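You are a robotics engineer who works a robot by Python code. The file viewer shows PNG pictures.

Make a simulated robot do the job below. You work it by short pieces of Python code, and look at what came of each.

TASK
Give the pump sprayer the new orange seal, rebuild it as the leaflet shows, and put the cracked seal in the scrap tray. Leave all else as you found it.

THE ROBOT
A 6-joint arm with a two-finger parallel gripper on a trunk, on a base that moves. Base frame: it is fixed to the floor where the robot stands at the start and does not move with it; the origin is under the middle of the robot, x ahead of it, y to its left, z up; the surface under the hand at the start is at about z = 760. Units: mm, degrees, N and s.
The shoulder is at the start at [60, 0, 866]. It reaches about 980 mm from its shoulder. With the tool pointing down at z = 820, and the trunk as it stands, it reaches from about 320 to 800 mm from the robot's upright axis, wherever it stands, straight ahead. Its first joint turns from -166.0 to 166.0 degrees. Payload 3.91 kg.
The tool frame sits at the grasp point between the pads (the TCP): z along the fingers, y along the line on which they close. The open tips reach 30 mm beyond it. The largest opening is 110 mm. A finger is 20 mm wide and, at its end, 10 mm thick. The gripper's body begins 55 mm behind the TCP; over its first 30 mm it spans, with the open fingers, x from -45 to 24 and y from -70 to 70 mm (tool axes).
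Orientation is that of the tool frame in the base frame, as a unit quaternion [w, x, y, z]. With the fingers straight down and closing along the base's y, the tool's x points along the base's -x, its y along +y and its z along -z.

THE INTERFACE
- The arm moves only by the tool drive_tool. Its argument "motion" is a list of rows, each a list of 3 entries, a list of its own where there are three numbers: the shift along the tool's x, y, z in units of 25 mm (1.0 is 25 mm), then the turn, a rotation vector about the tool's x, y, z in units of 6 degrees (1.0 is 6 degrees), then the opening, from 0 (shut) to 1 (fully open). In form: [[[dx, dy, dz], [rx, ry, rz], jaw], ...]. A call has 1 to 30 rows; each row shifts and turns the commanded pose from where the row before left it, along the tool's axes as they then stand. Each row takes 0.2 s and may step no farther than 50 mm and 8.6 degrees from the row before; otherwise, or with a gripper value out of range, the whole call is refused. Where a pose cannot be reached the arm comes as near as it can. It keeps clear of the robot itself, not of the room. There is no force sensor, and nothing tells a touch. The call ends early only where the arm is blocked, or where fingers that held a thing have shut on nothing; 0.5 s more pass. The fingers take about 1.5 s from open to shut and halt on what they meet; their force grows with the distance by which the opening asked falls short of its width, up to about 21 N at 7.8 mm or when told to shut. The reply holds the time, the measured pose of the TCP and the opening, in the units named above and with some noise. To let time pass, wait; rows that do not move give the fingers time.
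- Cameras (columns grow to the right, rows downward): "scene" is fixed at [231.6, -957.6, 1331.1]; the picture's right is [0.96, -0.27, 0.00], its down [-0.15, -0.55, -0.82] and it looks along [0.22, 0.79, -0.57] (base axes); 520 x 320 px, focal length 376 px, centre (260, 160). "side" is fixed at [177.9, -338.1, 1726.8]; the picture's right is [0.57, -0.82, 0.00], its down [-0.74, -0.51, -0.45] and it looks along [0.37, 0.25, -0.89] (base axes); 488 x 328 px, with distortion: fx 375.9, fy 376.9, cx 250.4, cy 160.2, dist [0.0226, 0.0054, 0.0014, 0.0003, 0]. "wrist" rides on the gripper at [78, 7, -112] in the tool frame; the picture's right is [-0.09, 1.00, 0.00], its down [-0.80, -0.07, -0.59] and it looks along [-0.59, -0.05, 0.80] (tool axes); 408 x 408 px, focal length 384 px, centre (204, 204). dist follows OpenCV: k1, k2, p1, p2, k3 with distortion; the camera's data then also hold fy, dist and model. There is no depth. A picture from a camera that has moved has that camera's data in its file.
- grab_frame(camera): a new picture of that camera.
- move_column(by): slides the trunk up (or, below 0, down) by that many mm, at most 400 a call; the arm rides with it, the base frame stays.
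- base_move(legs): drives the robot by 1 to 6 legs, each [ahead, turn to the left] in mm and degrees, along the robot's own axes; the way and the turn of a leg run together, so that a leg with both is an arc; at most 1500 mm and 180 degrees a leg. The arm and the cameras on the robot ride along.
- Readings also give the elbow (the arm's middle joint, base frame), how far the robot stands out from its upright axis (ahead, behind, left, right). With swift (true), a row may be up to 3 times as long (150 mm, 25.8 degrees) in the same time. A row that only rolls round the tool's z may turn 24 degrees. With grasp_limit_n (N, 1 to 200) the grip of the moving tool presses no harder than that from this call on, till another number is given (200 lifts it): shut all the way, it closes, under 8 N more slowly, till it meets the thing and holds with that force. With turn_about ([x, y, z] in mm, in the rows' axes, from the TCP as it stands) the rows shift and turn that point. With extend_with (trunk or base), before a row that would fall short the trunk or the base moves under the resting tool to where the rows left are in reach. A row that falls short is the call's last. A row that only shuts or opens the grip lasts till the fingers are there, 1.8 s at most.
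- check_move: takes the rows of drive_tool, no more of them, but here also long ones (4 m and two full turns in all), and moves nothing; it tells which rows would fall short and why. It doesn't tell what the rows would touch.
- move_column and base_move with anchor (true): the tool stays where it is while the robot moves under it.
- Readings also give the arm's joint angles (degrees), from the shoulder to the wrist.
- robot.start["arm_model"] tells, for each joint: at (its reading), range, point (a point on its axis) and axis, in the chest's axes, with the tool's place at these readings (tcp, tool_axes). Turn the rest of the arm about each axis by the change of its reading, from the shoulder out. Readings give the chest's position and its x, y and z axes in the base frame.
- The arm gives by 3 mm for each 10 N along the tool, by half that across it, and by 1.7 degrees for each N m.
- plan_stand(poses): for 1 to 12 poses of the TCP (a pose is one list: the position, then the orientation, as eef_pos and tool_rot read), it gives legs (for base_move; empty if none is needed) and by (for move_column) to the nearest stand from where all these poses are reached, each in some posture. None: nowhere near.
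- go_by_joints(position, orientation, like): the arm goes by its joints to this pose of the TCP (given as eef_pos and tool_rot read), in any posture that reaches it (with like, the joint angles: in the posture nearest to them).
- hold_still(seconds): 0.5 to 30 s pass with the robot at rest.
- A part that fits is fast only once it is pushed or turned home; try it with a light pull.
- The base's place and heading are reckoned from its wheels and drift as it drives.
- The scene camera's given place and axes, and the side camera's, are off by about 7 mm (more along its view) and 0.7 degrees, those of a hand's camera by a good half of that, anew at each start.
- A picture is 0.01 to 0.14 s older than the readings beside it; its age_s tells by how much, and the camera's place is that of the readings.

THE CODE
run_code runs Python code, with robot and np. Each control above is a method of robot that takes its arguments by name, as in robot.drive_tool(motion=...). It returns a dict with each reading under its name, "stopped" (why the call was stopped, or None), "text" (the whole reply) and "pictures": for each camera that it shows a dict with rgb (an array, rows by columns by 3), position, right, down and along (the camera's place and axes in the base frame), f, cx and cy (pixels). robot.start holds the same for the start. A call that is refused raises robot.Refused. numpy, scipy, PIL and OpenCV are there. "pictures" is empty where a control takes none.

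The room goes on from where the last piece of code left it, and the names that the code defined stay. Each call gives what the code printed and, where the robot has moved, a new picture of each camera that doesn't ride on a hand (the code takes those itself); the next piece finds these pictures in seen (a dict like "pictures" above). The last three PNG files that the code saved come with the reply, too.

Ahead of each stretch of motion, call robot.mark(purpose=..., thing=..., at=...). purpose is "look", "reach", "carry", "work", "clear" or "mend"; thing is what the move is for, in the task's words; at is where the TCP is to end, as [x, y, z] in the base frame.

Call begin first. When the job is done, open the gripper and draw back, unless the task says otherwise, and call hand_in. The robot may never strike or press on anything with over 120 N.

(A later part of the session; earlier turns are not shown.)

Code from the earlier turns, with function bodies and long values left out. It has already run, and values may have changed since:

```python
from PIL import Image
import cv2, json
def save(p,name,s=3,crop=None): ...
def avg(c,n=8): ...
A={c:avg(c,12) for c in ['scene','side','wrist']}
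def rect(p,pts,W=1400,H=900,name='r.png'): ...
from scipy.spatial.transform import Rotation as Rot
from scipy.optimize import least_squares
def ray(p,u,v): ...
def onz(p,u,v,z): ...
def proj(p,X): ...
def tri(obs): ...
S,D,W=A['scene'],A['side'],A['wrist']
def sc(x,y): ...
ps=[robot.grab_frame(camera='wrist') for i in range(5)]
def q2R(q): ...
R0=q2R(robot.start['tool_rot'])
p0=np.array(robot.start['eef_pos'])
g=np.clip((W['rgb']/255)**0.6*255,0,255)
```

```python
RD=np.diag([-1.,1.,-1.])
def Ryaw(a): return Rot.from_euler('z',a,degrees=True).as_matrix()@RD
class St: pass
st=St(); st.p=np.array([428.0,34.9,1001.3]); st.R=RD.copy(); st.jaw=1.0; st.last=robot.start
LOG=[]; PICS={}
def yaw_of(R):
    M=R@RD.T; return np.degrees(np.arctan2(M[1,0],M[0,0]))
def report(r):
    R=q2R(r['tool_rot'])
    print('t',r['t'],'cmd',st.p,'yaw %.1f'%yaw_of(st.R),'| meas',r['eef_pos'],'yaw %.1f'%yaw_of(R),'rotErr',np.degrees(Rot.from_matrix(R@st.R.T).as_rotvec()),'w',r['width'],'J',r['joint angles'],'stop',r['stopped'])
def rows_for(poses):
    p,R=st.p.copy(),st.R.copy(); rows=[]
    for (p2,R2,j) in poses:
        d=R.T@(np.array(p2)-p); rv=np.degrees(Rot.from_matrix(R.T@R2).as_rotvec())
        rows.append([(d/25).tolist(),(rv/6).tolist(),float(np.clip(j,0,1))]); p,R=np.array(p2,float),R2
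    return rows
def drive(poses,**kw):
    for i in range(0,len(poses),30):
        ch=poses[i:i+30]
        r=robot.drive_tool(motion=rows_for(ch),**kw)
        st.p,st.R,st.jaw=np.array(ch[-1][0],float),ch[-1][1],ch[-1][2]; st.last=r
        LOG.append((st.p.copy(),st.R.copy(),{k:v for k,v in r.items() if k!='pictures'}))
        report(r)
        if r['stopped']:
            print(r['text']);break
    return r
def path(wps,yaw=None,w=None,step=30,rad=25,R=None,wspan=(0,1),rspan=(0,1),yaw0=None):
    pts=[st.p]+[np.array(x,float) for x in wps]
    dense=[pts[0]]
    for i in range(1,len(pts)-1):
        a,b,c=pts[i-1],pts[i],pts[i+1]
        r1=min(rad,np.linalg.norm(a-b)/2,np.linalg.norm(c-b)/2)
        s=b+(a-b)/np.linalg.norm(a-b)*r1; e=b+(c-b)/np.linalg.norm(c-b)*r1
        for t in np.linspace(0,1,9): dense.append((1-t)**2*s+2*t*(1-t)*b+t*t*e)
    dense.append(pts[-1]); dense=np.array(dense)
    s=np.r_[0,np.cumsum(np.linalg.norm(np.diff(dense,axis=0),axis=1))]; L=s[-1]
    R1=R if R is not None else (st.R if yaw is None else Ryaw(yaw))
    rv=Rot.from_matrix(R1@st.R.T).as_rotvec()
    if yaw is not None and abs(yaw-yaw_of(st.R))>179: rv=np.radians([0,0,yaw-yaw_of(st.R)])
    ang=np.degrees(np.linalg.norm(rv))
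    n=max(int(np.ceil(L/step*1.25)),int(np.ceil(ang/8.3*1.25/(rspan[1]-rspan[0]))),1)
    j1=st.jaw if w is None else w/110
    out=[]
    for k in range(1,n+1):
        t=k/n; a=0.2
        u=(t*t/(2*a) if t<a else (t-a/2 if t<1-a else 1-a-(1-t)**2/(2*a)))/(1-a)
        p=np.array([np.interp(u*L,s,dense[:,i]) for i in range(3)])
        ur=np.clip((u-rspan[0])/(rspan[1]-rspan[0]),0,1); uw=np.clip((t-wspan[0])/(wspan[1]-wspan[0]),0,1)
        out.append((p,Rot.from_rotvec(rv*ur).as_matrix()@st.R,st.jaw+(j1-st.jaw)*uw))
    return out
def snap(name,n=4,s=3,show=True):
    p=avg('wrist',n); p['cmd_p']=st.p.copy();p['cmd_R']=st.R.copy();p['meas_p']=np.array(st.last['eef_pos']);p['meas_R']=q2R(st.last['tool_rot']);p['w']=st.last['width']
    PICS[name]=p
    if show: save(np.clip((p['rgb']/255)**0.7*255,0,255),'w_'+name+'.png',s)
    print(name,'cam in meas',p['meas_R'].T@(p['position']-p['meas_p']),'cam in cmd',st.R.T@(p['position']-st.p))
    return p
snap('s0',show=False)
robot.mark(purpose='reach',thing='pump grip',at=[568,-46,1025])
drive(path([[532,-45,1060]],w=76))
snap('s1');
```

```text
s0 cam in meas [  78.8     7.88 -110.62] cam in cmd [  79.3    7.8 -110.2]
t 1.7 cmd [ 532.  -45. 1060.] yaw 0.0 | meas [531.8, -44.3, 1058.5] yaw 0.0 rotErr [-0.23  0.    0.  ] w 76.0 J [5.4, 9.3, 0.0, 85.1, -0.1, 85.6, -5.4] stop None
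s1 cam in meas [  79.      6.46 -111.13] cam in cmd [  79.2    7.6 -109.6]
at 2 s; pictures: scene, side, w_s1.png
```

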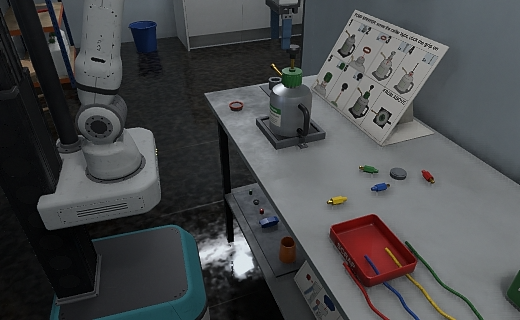

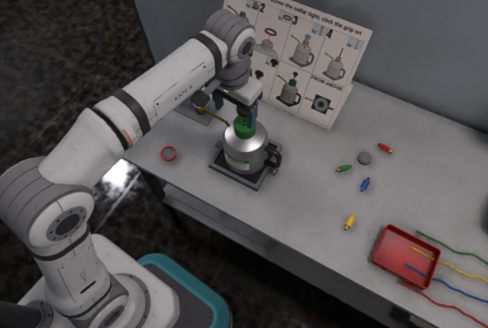

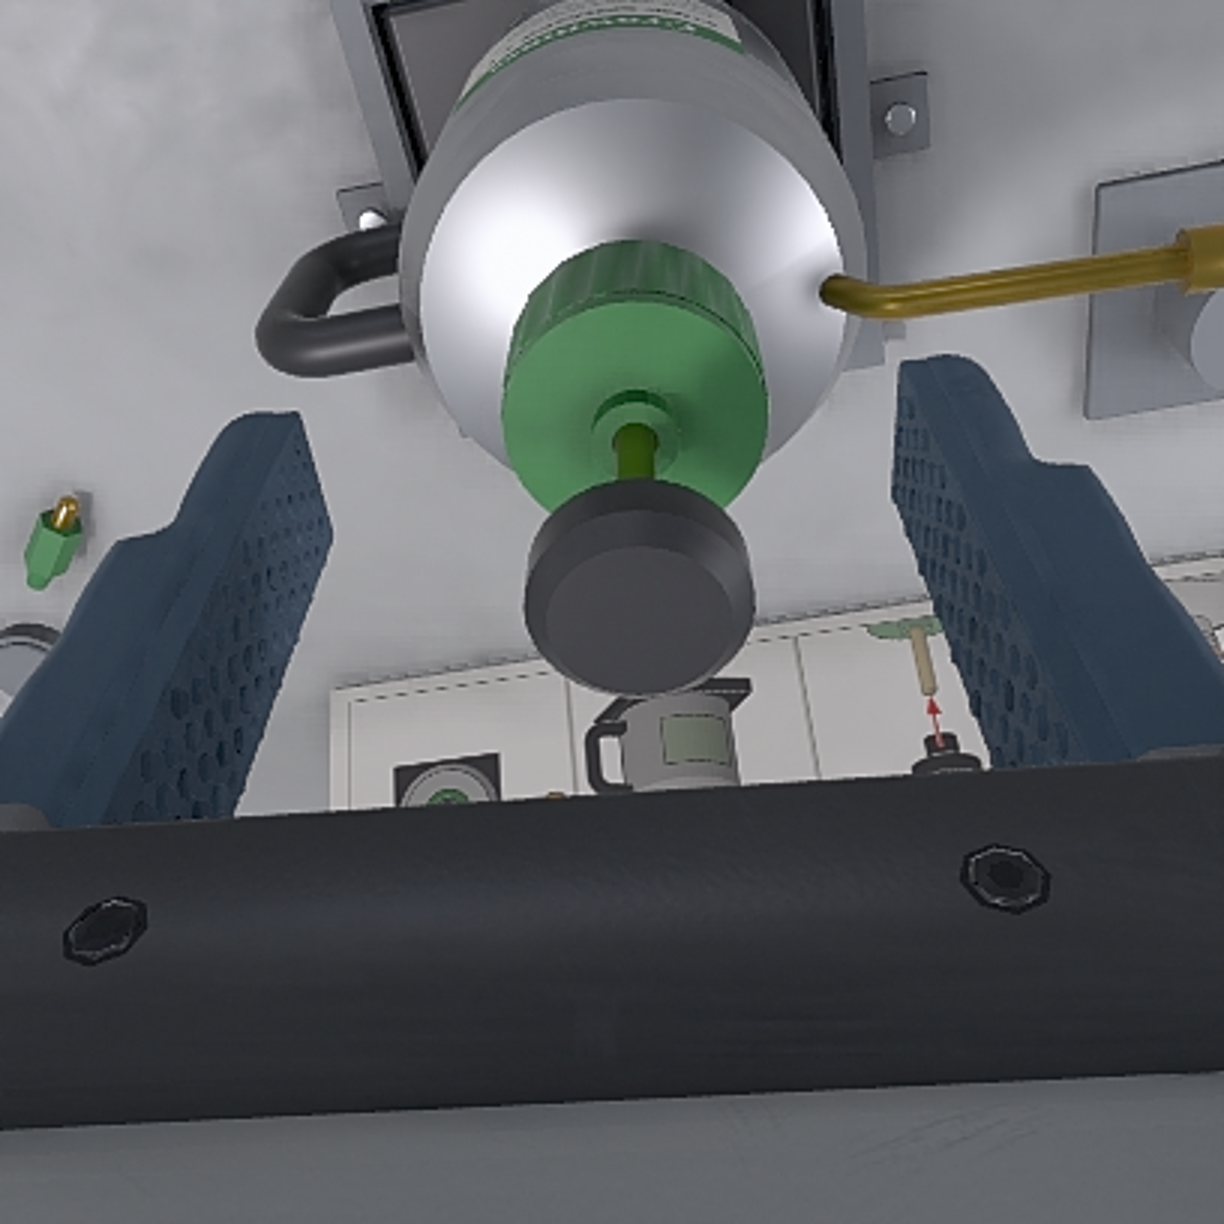

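```python
from scipy.ndimage import map_coordinates, gaussian_filter
def camR(p): return np.stack([p['right'],p['down'],p['along']],1)
def ortho(M):
    u,s,v=np.linalg.svd(M);return u@v
def corr(p,d):
    R=ortho(camR(p)); q=dict(p); q['position']=p['position']+R@d[:3]
    R=R@Rot.from_rotvec(np.radians(d[3:6])).as_matrix()
    q['right'],q['down'],q['along']=R[:,0],R[:,1],R[:,2]
    if len(d)>6: q['f']=p['f']*(1+d[6]/100)
    return q
def mount():
    t=np.mean([p['meas_R'].T@(p['position']-p['meas_p']) for p in PICS.values() if 'meas_R' in p],0)
    R=ortho(np.mean([p['meas_R'].T@camR(p) for p in PICS.values() if 'meas_R' in p],0))
    return dict(position=t,right=R[:,0],down=R[:,1],along=R[:,2],f=W['f'],cx=204.,cy=204.)
def snap_edges(p,pts,rng=2.0):
    # pts: rough points on an ellipse (px); returns dense sub-pixel edge points
    return pts
def circ(c,r,angs):
    a=np.radians(angs); return np.stack([c[0]+r*np.cos(a),c[1]+r*np.sin(a),np.full(len(a),c[2])],1)
def edges(p,c,r,angs,rng=2.5,minG=2.0,sign=0):
    angs=np.array(angs,float)
    u=proj(p,circ(c,r,angs)); t=proj(p,circ(c,r,angs+0.5))-u; t/=np.linalg.norm(t,axis=1)[:,None]
    n=np.stack([t[:,1],-t[:,0]],1); uc=proj(p,c)[0]
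    n*=np.sign(np.sum(n*(u-uc),1))[:,None]
    im=gaussian_filter(p['rgb'].astype(float),(0.6,0.6,0)); ss=np.arange(-rng,rng+.01,0.1); out=[]
    for ui,ni in zip(u,n):
        q=ui+ss[:,None]*ni
        v=np.stack([map_coordinates(im[...,k],[q[:,1]-.5,q[:,0]-.5],order=3,mode='nearest') for k in range(3)],1) if False else np.stack([cv2.remap(im[...,k].astype(np.float32),(q[:,0]-.5).astype(np.float32)[None],(q[:,1]-.5).astype(np.float32)[None],cv2.INTER_LINEAR)[0] for k in range(3)],1)
        dv=gaussian_filter(np.gradient(v,0.1,axis=0),(4,0),mode='nearest')
        g=np.linalg.norm(dv,axis=1) if sign==0 else sign*dv.sum(1)/1.7
        k=np.argmax(g)
        if 0<k<len(ss)-1 and g[k]>minG and 1<q[k,0]<p['rgb'].shape[1]-1 and 1<q[k,1]<p['rgb'].shape[0]-1: out.append(q[k])
    return np.array(out).reshape(-1,2)
def cres(p,pts,c,r):
    # signed px distance of pts from the projected horizontal circle
    pts=np.array(pts,float)
    X=np.array([onz(p,u,v,c[2]) for u,v in pts]) if 'dist' in p else None
    if X is None:
        d=((pts-[p['cx'],p['cy']])/p['f'])@np.stack([p['right'],p['down']])+p['along']
        X=p['position']+d*((c[2]-p['position'][2])/d[:,2])[:,None]
    a=np.degrees(np.arctan2(X[:,1]-c[1],X[:,0]-c[0]))
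    u=proj(p,circ(c,r,a)); t=proj(p,circ(c,r,a+0.2))-u; t/=np.linalg.norm(t,axis=1)[:,None]
    return (pts-u)[:,0]*t[:,1]-(pts-u)[:,1]*t[:,0]
def show(p,name,crop=None,s=6,circles=[],pts=[],gam=0.7):
    im=np.clip((p['rgb']/255)**gam*255,0,255).astype(np.uint8)
    if crop is None: crop=(0,0,im.shape[1],im.shape[0])
    im=np.ascontiguousarray(cv2.resize(im[crop[1]:crop[3],crop[0]:crop[2]],None,fx=s,fy=s,interpolation=cv2.INTER_CUBIC))
    for c,r in circles:
        for u in (proj(p,circ(c,r,np.arange(0,360,6)))-crop[:2])*s: cv2.circle(im,(int(u[0]),int(u[1])),1,(255,255,0),-1)
    for u in pts:
        u=(np.array(u)-crop[:2])*s; cv2.circle(im,(int(u[0]),int(u[1])),2,(255,0,255),-1)
    Image.fromarray(im).save(name)
PICS['S']=S;PICS['D']=D
PTS={
 'bolt':{'s0':(681/3,498/3),'s1':(900/3,118/3),'D':(145+594/8,70+593/8)},
 'tab1':{'s0':(703/3,461/3),'s1':(927/3,73/3)},
 'tab2':{'s0':(711/3,520/3),'s1':(929/3,149/3)},
 'pl1':{'s0':(878/3,550/3),'s1':(1098/3,185/3),'D':(145+494/8,70+443/8)},
 'pl2':{'s0':(891/3,735/3),'s1':(1089/3,419/3),'D':(145+614/8,70+274/8)},
 'fr4':{'s0':(683/3,704/3),'s1':(884/3,365/3)},
 'fr1':{'s0':(604/3,312/3),'S':(215+330/8,30+708/8),'D':(145+510/8,70+760/8)},
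 'fr2':{'s0':(293/8,110+193/8),'S':(215+492/8,30+905/8),'D':(145+897/8,70+950/8)},
 'fr3':{'S':(215+886/8,30+822/8),'D':(145+1103/8,70+600/8)},
 'bolt2':{'s1':(372/3,222/3),'S':(215+708/8,30+918/8),'D':(145+1033/8,70+810/8)},
 'leaf':{'s1':(331/3,689/3),'S':(1147/3,436/3),'D':(990/3,388/3)},
 'seal':{'s0':(1020/3,141/3),'S':(215+171/8,30+596/8),'D':(145+187/8,70+665/8)},
 'knob':{'s1':(640/3,618/3),'S':(215+625/8,30+131/8),'D':(145+795/8,70+300/8)},
 'collar':{'s1':(635/3,420/3),'S':(215+617/8,30+327/8)},
}
FING=[((10,55,30),(346.4,116.4)),((-10,55,30),(339.9,160.3)),((10,-55,30),(57.8,141.5)),((-10,-55,30),(71.5,183.5)),
      ((10,38,30),(300,120)),((-10,38,30),(892/3,492/3)),((10,-38,30),(298/3,137)),((-10,-38,30),(111,179))]
CAL={'W':np.zeros(6),'S':np.zeros(6),'D':np.zeros(6)}
def cam(n):
    p=PICS[n]; return corr(p,CAL['S' if n[0]=='S' else 'D' if n[0]=='D' else 'W'])
CIRC={} # name: dict(c,r,obs={pic:pts})
XP={}
def BA(verbose=True):
    M=mount(); names=list(PTS); cn=list(CIRC)
    X0=[tri([(cam(k),*uv) for k,uv in PTS[n].items()])[0] for n in names]
    x0=np.r_[CAL['W'],CAL['S'],CAL['D'],0,0,0,np.ravel(X0),np.ravel([np.r_[CIRC[n]['c'],CIRC[n]['r']] for n in cn])]
    def f(x,det=False):
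        C={'W':x[:6],'S':x[6:12],'D':x[12:18]}; cache={}
        def cm(k):
            if k not in cache: cache[k]=corr(PICS[k],C['S' if k[0]=='S' else 'D' if k[0]=='D' else 'W'])
            return cache[k]
        res=[x[:6]/[3,3,5,.3,.3,.3],x[6:12]/[6,6,10,.6,.6,.6],x[12:18]/[6,6,10,.6,.6,.6],x[18:21]/[0.5,0.3,0.5]];dd={}
        m=corr(M,x[:6])
        fr=np.array([proj(m,[X[0]+np.sign(X[0])*x[18],X[1]+np.sign(X[1])*x[19],X[2]+x[20]])[0]-uv for X,uv in FING]);res.append(fr.ravel()/0.7);dd['fing']=fr.ravel()
        for i,n in enumerate(names):
            X=x[21+3*i:24+3*i]
            e=np.ravel([proj(cm(k),X)[0]-uv for k,uv in PTS[n].items()]);res.append(e/0.5);dd[n]=(X,e)
        o=21+3*len(names)
        for i,n in enumerate(cn):
            v=x[o+4*i:o+4*i+4];l={}
            for k,pts in CIRC[n]['obs'].items():
                e=cres(cm(k),pts,v[:3],v[3]);res.append(e/0.3*min(1,np.sqrt(8/len(e))));l[k]=round(float(np.sqrt(np.mean(e**2))),2)
            dd['C_'+n]=(v,l)
        return dd if det else np.concatenate(res)
    s=least_squares(f,x0,loss='soft_l1',f_scale=1.5);x=s.x
    CAL.update(W=x[:6],S=x[6:12],D=x[12:18])
    for i,n in enumerate(names): XP[n]=x[21+3*i:24+3*i]
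    o=21+3*len(names)
    for i,n in enumerate(cn): CIRC[n]['c']=x[o+4*i:o+4*i+3];CIRC[n]['r']=x[o+4*i+3]
    sd=np.sqrt(np.diag(np.linalg.pinv(s.jac.T@s.jac)))
    print(CAL,x[18:21],'sdW',sd[:6])
    for k,v in f(x,True).items():
        if verbose or k.startswith('C_'): print(k,v)
BA()
show(cam('s1'),'c.png',(130,20,300,240),6)
```

```text
{'W': array([ 0.61,  0.39,  8.61, -0.15, -0.05,  0.29]), 'S': array([-2.31,  1.05, -0.33, -0.21, -0.45,  0.41]), 'D': array([ 0.55,  0.04, -4.87, -0.02, -0.42,  0.43])} [-0.4   0.2  -0.03] sdW [0.72 0.72 1.06 0.24 0.24 0.09]
fing [-0.31 -0.28  0.07  0.43 -1.05 -0.31 -0.04 -1.05  0.06  0.11  0.02  0.18
  0.53  0.46  0.57  0.2 ]
bolt (array([562.8 ,  48.61, 760.3 ]), array([-0.03, -0.05,  0.03, -0.04,  0.19, -0.21]))
tab1 (array([550.28,  57.  , 758.01]), array([ 0.,  0., -0., -0.]))
tab2 (array([573.89,  58.93, 758.91]), array([ 0.23,  0.13, -0.21, -0.12]))
pl1 (array([591.06, 117.49, 760.24]), array([-0.24, -0.08,  0.33,  0.21, -0.  ,  0.55]))
pl2 (array([678.42, 126.02, 764.29]), array([-0.02, -0.04, -0.08, -0.  , -0.21, -0.25]))
fr4 (array([642.54,  44.  , 777.45]), array([ 0.02,  0.01, -0.01, -0.01]))
fr1 (array([487.51,  29.04, 774.07]), array([-0.09, -0.18,  0.2 ,  0.03, -0.04, -0.75]))
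fr2 (array([ 501.6 , -127.09,  776.8 ]), array([ 0.05,  0.13, -0.26,  0.04,  0.03,  0.24]))
fr3 (array([ 656.5 , -111.56,  775.19]), array([ 0.29, -0.11, -0.2 ,  0.23]))
bolt2 (array([ 580.54, -132.34,  760.19]), array([-0.04, -0.12,  0.04,  0.09,  0.07, -0.44]))
leaf (array([ 789.38, -196.9 ,  759.82]), array([ 0.09,  0.19, -0.28,  0.09,  0.17,  0.24]))
seal (array([450.92, 148.95, 769.63]), array([-0.01,  0.08, -0.04,  0.03, -0.2 ,  0.2 ]))
knob (array([ 571.47,  -43.03, 1012.27]), array([ 0.02, -0.07,  0.2 , -0.24,  0.15,  0.03]))
collar (array([570.49, -42.7 , 944.51]), array([-0.  ,  0.05, -0.19,  0.09]))
at 2 s; pictures: c.png
```

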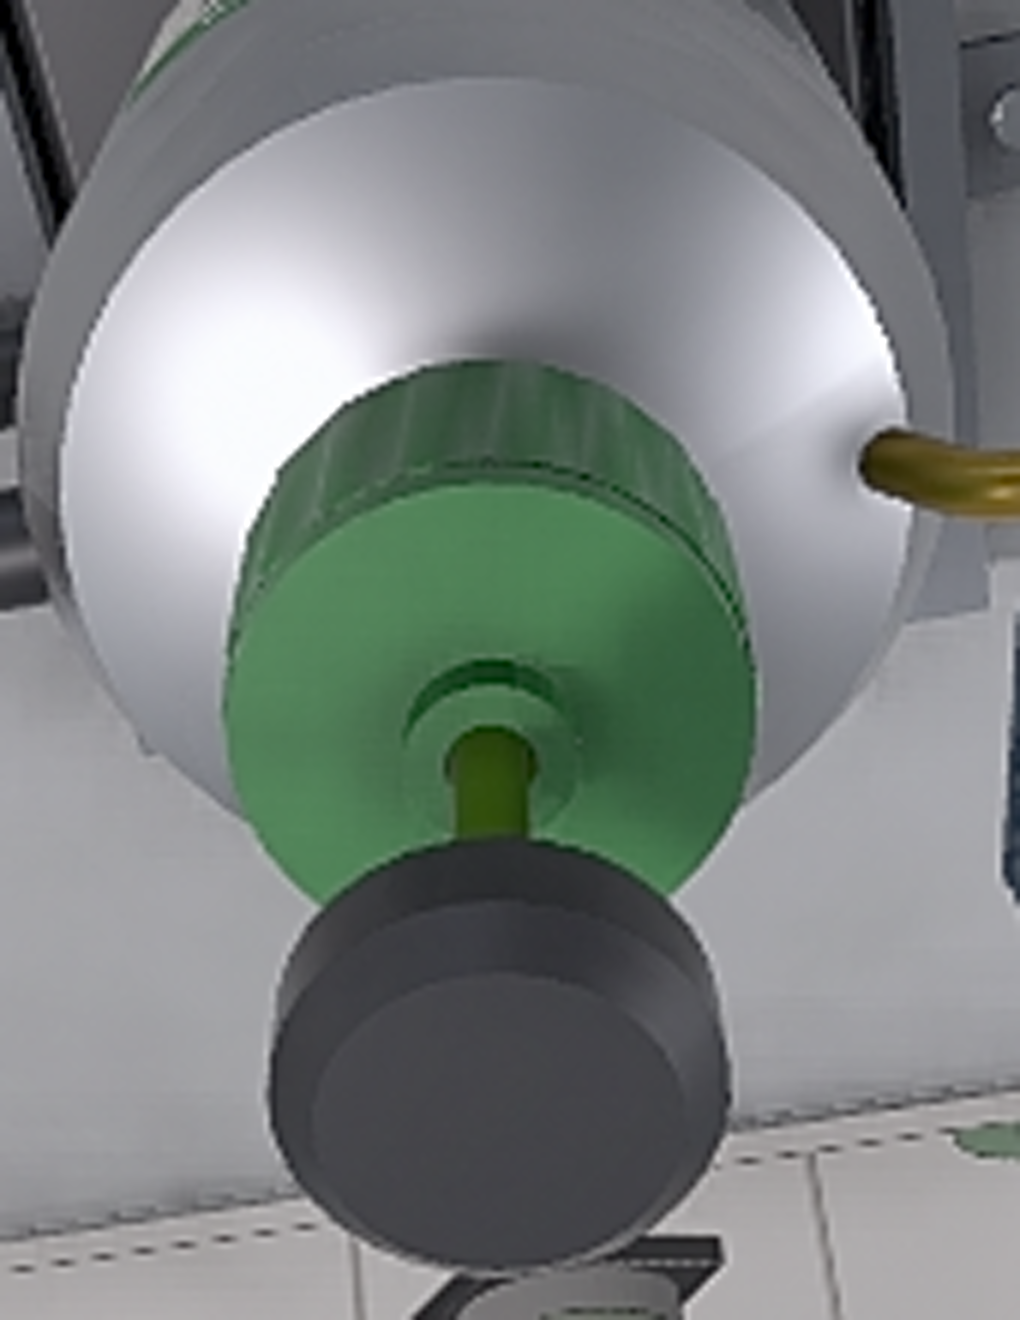

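```python
def px(pts,crop,s): return np.array(pts,float)/s+np.array(crop[:2])
def fitc(obs,c0,r0,free='xyr'):
    v0=np.r_[c0,r0].astype(float); idx=['xyzr'.index(k) for k in free]
    def f(x):
        v=v0.copy();v[idx]=x
        return np.concatenate([cres(p,pts,v[:3],v[3]) for p,pts in obs])
    s=least_squares(f,v0[idx],loss='soft_l1',f_scale=0.5);v=v0.copy();v[idx]=s.x
    return v,round(float(np.sqrt(np.mean(s.fun**2))),2)
c1=cam('s1');cr=(130,20)
kt=px([(500,972),(312,1120),(690,1120),(370,1015),(630,1012)],cr,6)
ks=px([(500,898),(270,1090),(730,1100),(340,955),(650,950),(370,1235),(650,1222)],cr,6)
kb=px([(495,836),(330,900),(670,903),(410,851),(590,853)],cr,6)
ct=px([(490,481),(226,710),(756,700),(290,880),(700,875),(330,535),(650,535)],cr,6)
cb=px([(495,359),(345,405),(280,470),(620,395),(700,470)],cr,6)
sh=px([(490,77),(62,480),(905,400),(200,185),(760,170),(150,735),(830,735)],cr,6)
bo=px([(490,683),(403,765),(581,765),(430,705),(555,707)],cr,6)
print('kt',fitc([(c1,kt)],[571,-43,1012.3],15))
for n,p_,z,r in [('kt',kt,1012,15),('ks',ks,1008,19),('kb',kb,1000,19),('ct',ct,945,30),('cb',cb,910,30),('sh',sh,890,55),('boss',bo,950,10)]:
    print(n,fitc([(c1,p_)],[571,-42.9,z],r,'yzr'))
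sh0=px([(345,657),(165,790),(200,718),(260,673),(440,675),(500,717),(545,772)],(0,0),3)
print(fitc([(c1,sh),(cam('s0'),sh0)],[571,-43,890],55,'xyzr'))
cS=cam('S')
for y in (131,155,185,230,318):
    o,d=ray(cS,215+622/8,30+y/8); t=(np.array([571,-43])-o[:2])@d[:2]/(d[:2]@d[:2]);print(y,o+t*d)
```

```text
kt (array([ 572.93,  -43.11, 1012.3 ,   15.5 ]), 0.05)
kt (array([ 571.  ,  -43.01, 1014.84,   15.24]), 0.05)
ks (array([ 571.  ,  -42.96, 1010.09,   18.82]), 0.43)
kb (array([ 571.  ,  -43.12, 1000.55,   18.97]), 0.07)
ct (array([571.  , -42.65, 947.99,  27.61]), 0.42)
cb (array([571.  , -42.46, 914.39,  28.32]), 0.09)
sh (array([571.  , -42.2 , 893.24,  52.18]), 0.41)
boss (array([571.  , -42.72, 953.19,   9.09]), 0.09)
(array([570.78, -42.13, 893.52,  51.91]), 1.33)
131 [ 570.04  -42.64 1011.65]
155 [ 570.33  -42.75 1003.75]
185 [570.7  -42.89 993.76]
230 [571.26 -43.1  978.56]
318 [572.39 -43.52 948.05]
at 2 s; pictures: none, as the robot has not moved
```

```python
def grip(w,n=1,**kw): return drive([(st.p,st.R,w/110)]*n,**kw)
robot.mark(purpose='reach',thing='pump grip',at=[571.3,-43,1022])
drive(path([[571.3,-43,1048],[571.3,-43,1022]],w=56,step=18))
snap('s2')
c2=cam('s2')
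for n,z,r,an in [('kt',1014.8,15.24,np.arange(100,261,8)),('kb',1000.5,19,np.arange(130,231,6)),('ks',1010,19,np.arange(-80,81,8))]:
    e=edges(c2,[571,-43,z],r,an,3,1.0); print(n,len(e),fitc([(c2,e)],[571,-43,z],r), fitc([(c2,e),(c1,dict(kt=kt,kb=kb,ks=ks)[n])],[571,-43,z],r,'xyzr'))
show(c2,'c.png',(90,0,320,280),4,circles=[([571,-43,1014.8],15.24),([571,-43,1000.5],19),([571,-42.7,948],27.6)])
```

```text
t 3.2 cmd [ 571.3  -43.  1022. ] yaw 0.0 | meas [569.6, -43.7, 1022.6] yaw 0.2 rotErr [-0.11  0.23  0.23] w 56.7 J [4.8, 15.4, 0.0, 82.7, -0.2, 82.2, -4.8] stop None
s2 cam in meas [  77.01    6.99 -109.51] cam in cmd [  78.3    6.2 -110.4]
kt 18 (array([ 570.24,  -43.76, 1014.8 ,   15.02]), 0.7) (array([ 567.6 ,  -43.43, 1018.96,   14.51]), 0.77)
kb 15 (array([ 570.09,  -43.74, 1000.5 ,   18.77]), 0.21) (array([ 567.62,  -43.43, 1004.94,   18.16]), 0.34)
ks 19 (array([ 570.62,  -43.7 , 1010.  ,   18.96]), 0.88) (array([ 566.78,  -43.27, 1016.02,   18.03]), 0.86)
at 3 s; pictures: scene, side, w_s2.png, c.png
```

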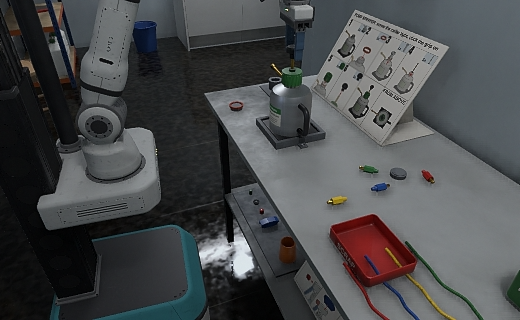

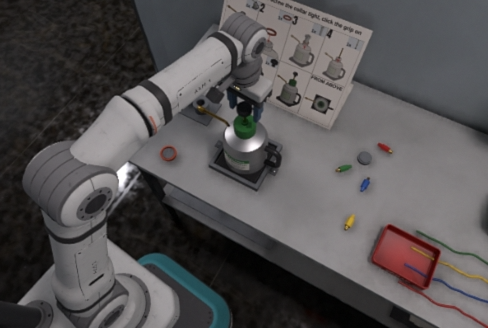

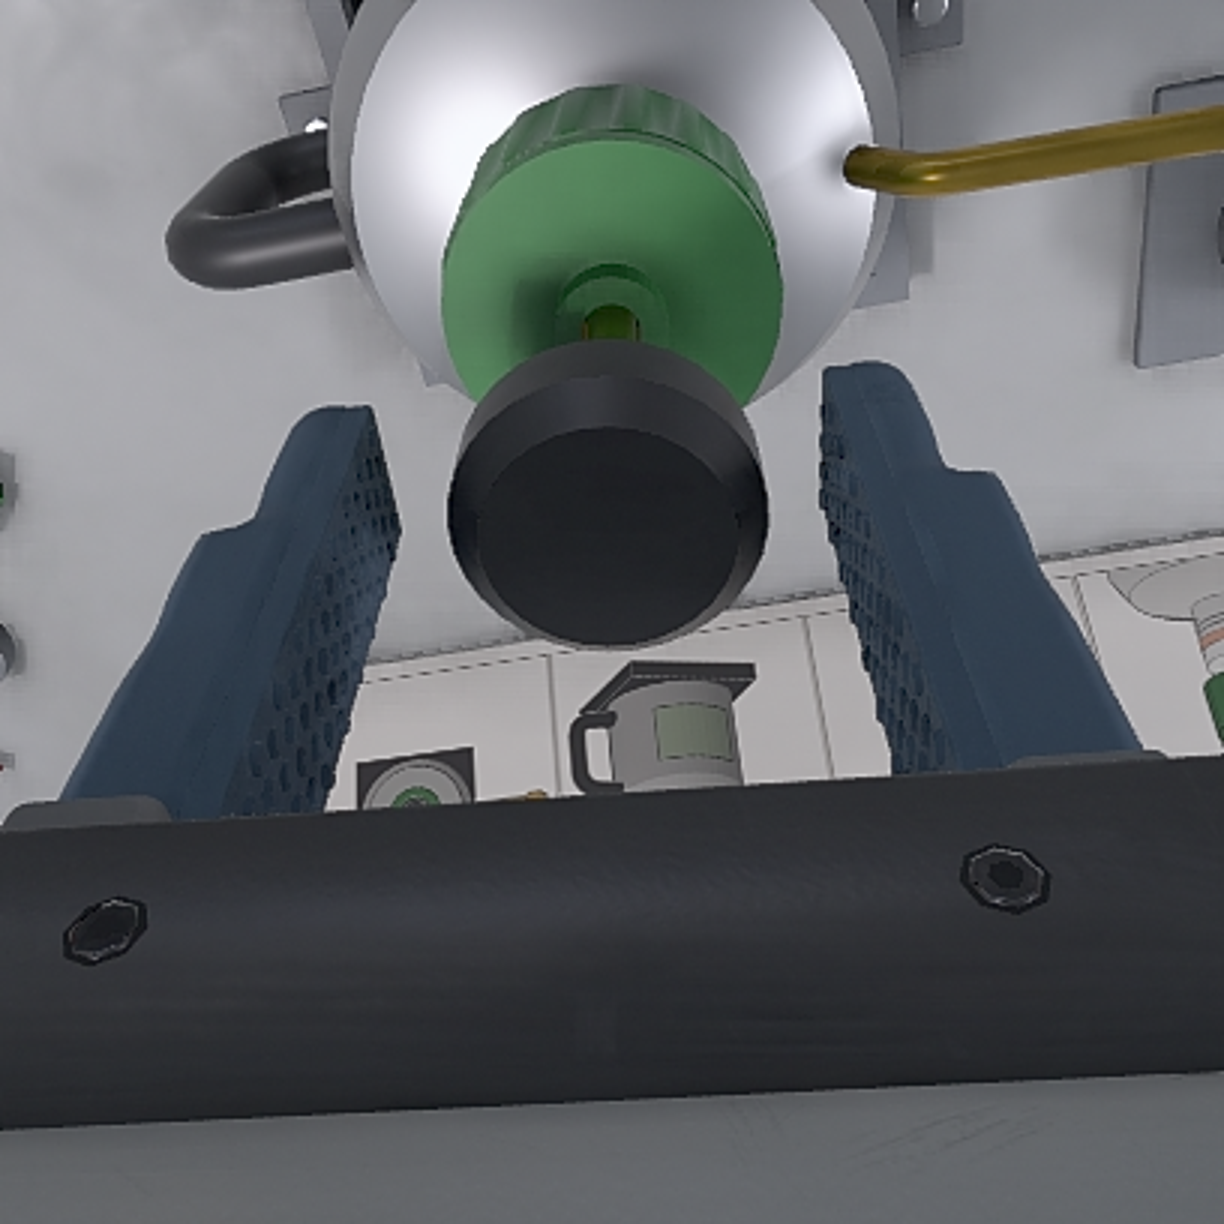

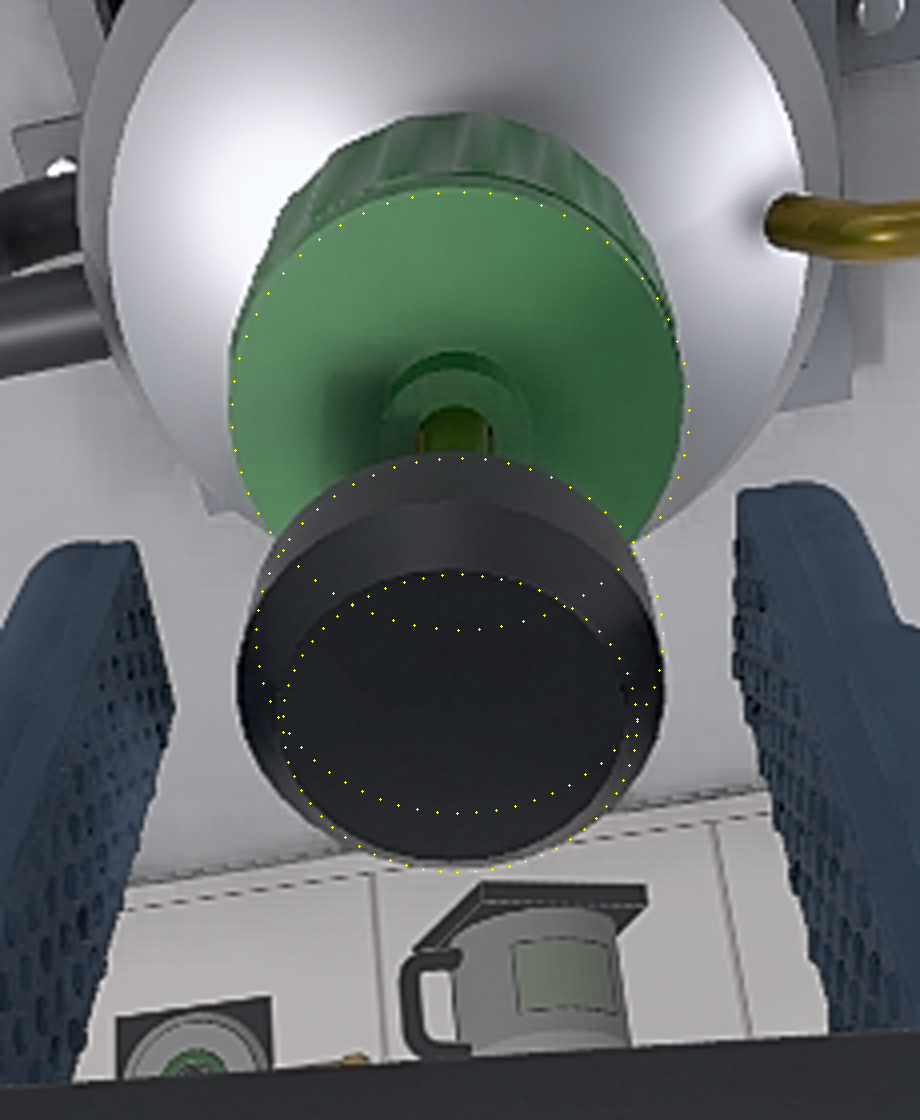

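```python
def sview(name='c.png',crop=(245,0,345,150),s=7,key=None):
    p=avg('scene',4)
    if key: PICS[key]=p
    q=corr(p,CAL['S']);show(q,name,crop,s);return q
grip(0)
snap('s3',show=False)
robot.mark(purpose='work',thing='pump grip',at=[571.3,-43,1057])
drive(path([[571.3,-43,1057]],step=6))
snap('s4');sview();
```

```text
t 3.9 cmd [ 571.3  -43.  1022. ] yaw 0.0 | meas [570.0, -43.6, 1022.3] yaw 0.2 rotErr [-0.11  0.23  0.23] w 36.4 J [4.8, 15.4, 0.0, 82.7, -0.2, 82.1, -4.8] stop None
s3 cam in meas [  77.01    6.99 -109.51] cam in cmd [  77.9    6.3 -110.1]
t 5.7 cmd [ 571.3  -43.  1057. ] yaw 0.0 | meas [572.4, -42.3, 1056.2] yaw 0.2 rotErr [-0.23  0.23  0.23] w 36.4 J [4.7, 15.5, 0.0, 77.2, -0.2, 87.5, -4.7] stop None
s4 cam in meas [  79.41    7.18 -110.01] cam in cmd [  77.9    8.  -109.5]
at 6 s; pictures: scene, side, w_s4.png, c.png
```

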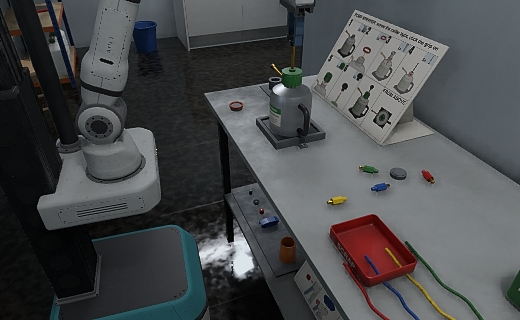

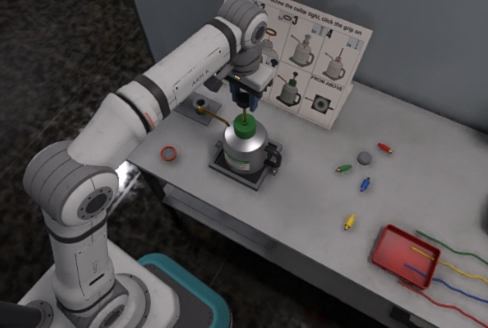

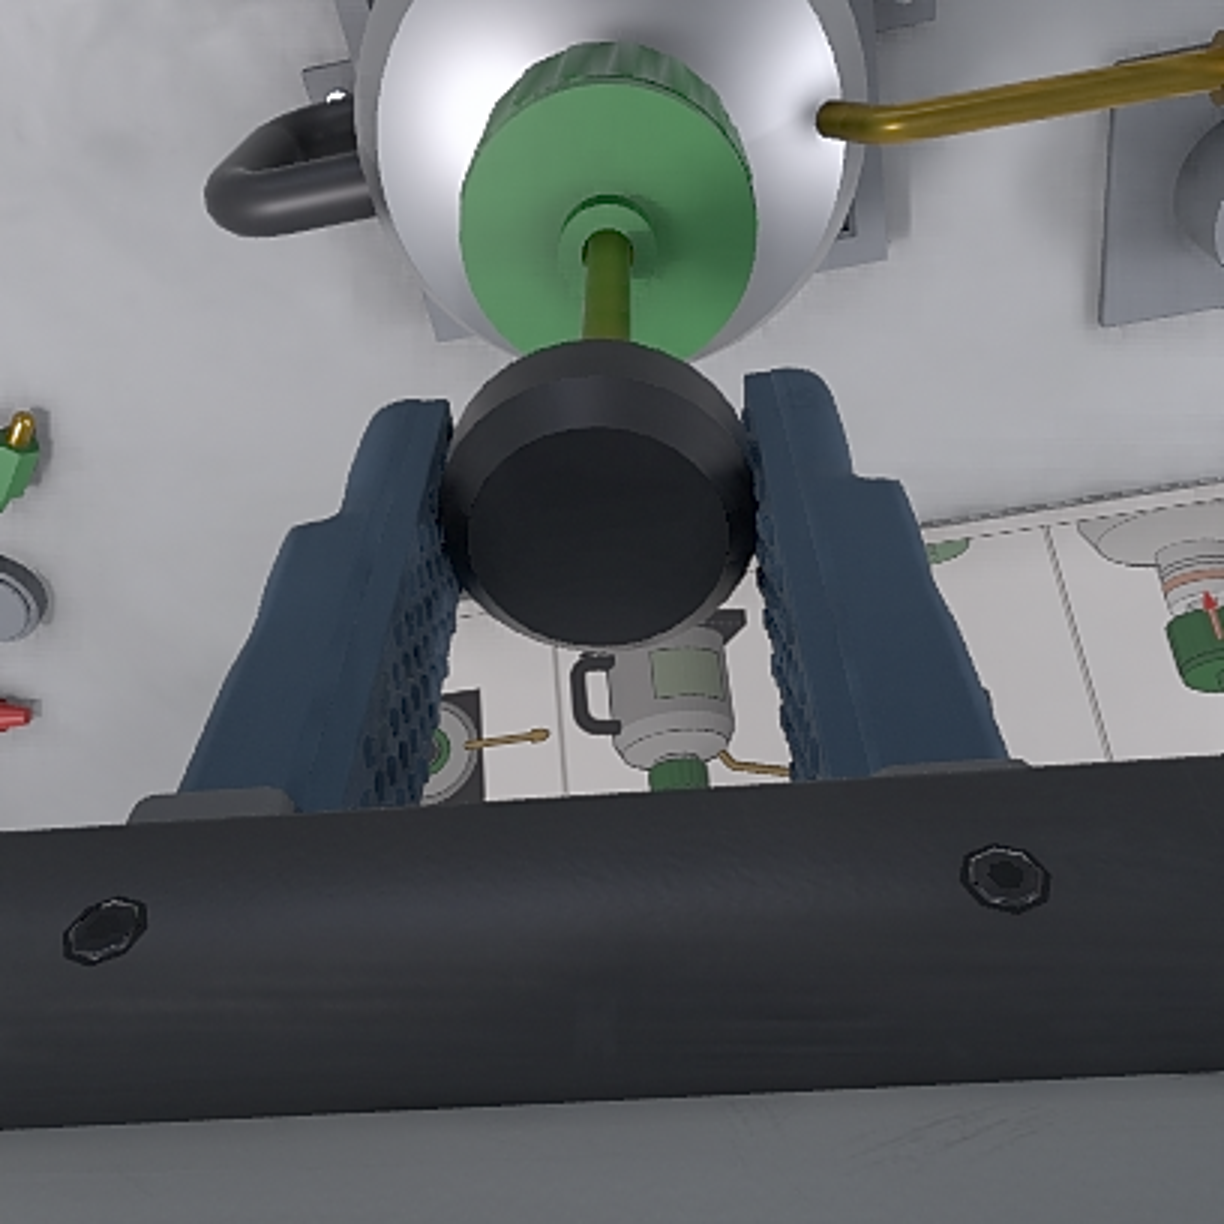

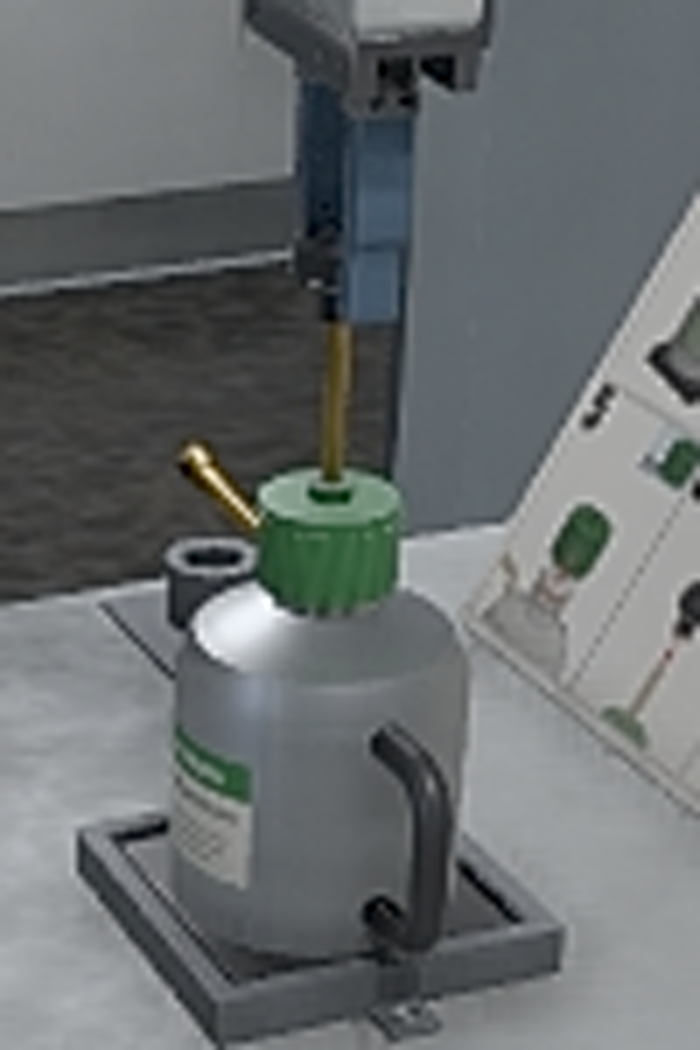

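```python
robot.mark(purpose='work',thing='pump grip',at=[571,-43,1092])
drive(path([[571.0,-43,1092]],step=6))
snap('s5');sview();
```

```text
t 7.7 cmd [ 571.  -43. 1092.] yaw 0.0 | meas [572.5, -43.2, 1091.8] yaw 0.2 rotErr [-0.11  0.11  0.23] w 36.4 J [4.7, 16.0, 0.0, 70.9, -0.2, 93.3, -4.8] stop None
s5 cam in meas [  79.09    7.79 -111.16] cam in cmd [  77.4    7.5 -111.1]
at 8 s; pictures: scene, side, w_s5.png, c.png
```

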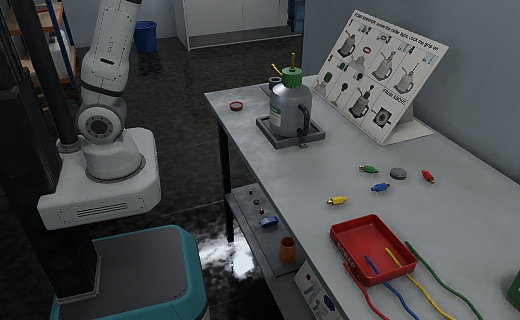

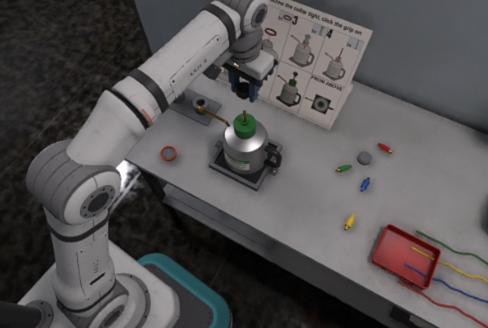

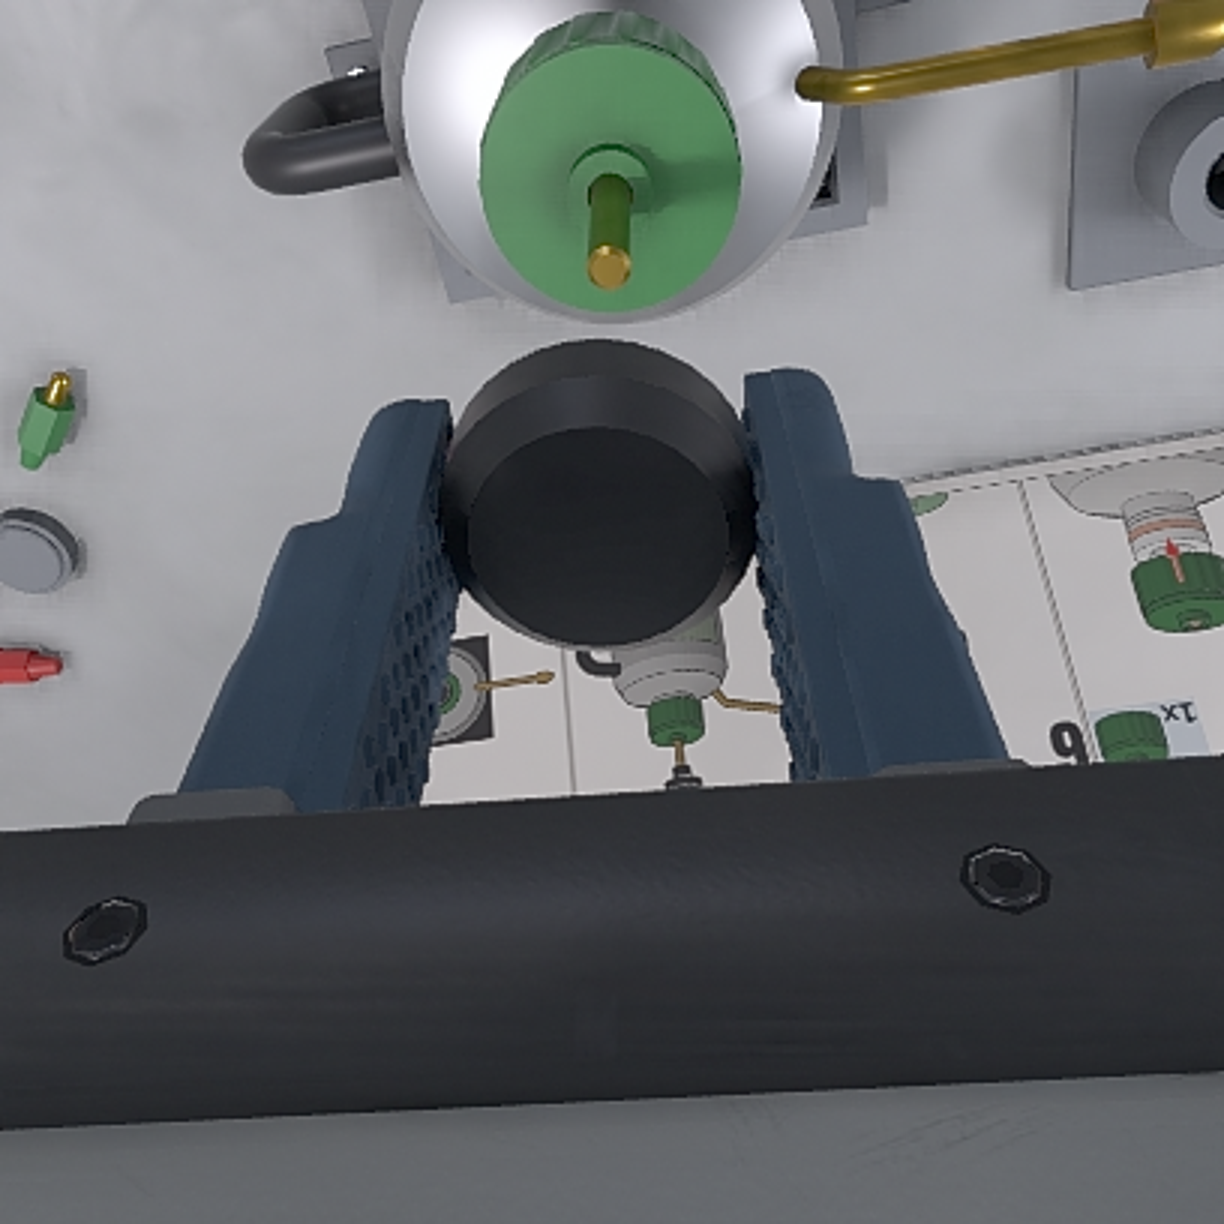

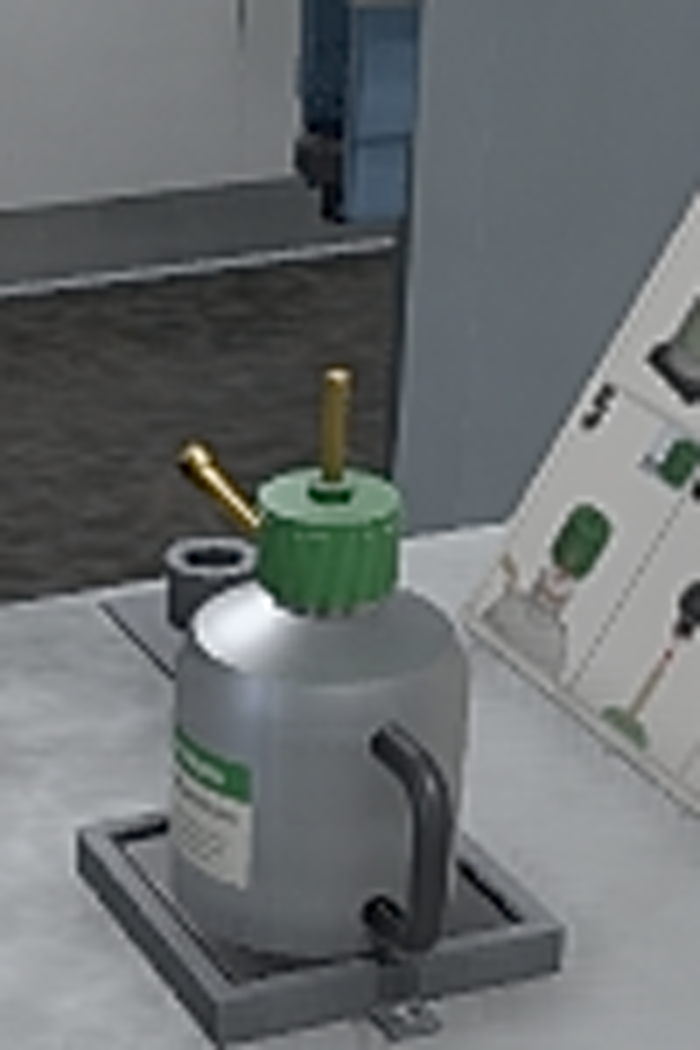

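```python
cS=cam('S')
def onaxis(p,u,v,xy):
    o,d=ray(p,u,v); t=(np.array(xy)-o[:2])@d[:2]/(d[:2]@d[:2]);return o+t*d
print('rod top',onaxis(cS,245+338/7,372/7,[571,-43]),onaxis(cam('s5'),608/3,269/3,[571,-43]),'stem bottom',onaxis(cS,245+338/7,220/7,[571,-43]))
print('yellow plug',onz(cS,1012/3,602/3,765),'green',onz(cS,1105/3,508/3,765))
robot.mark(purpose='carry',thing='pump grip',at=[505,-275,799])
drive(path([[540,-190,1060],[505,-275,930],[505,-275,812]],step=38,rad=70))
snap('g1');sview(crop=(255,90,355,210),s=8,key='Sg1');
PICS['Dg1']=avg('side',6);show(cam('Dg1'),'c2.png',(150,60,340,220),6)
```

```text
rod top [572.02 -43.38 993.74] [571.04 -42.56 995.62] stem bottom [ 569.9   -42.59 1050.02]
yellow plug [ 566.38 -380.94  765.  ] green [ 692.85 -293.18  765.  ]
t 10.9 cmd [ 505. -275.  812.] yaw 0.0 | meas [504.9, -274.4, 812.3] yaw 0.2 rotErr [-0.11  0.23  0.23] w 36.4 J [31.6, 25.4, 0.0, 102.0, -0.3, 52.8, -31.4] stop None
g1 cam in meas [  78.82    6.59 -110.3 ] cam in cmd [  78.5    7.1 -110.9]
at 11 s; pictures: scene, side, w_g1.png, c.png, c2.png
```

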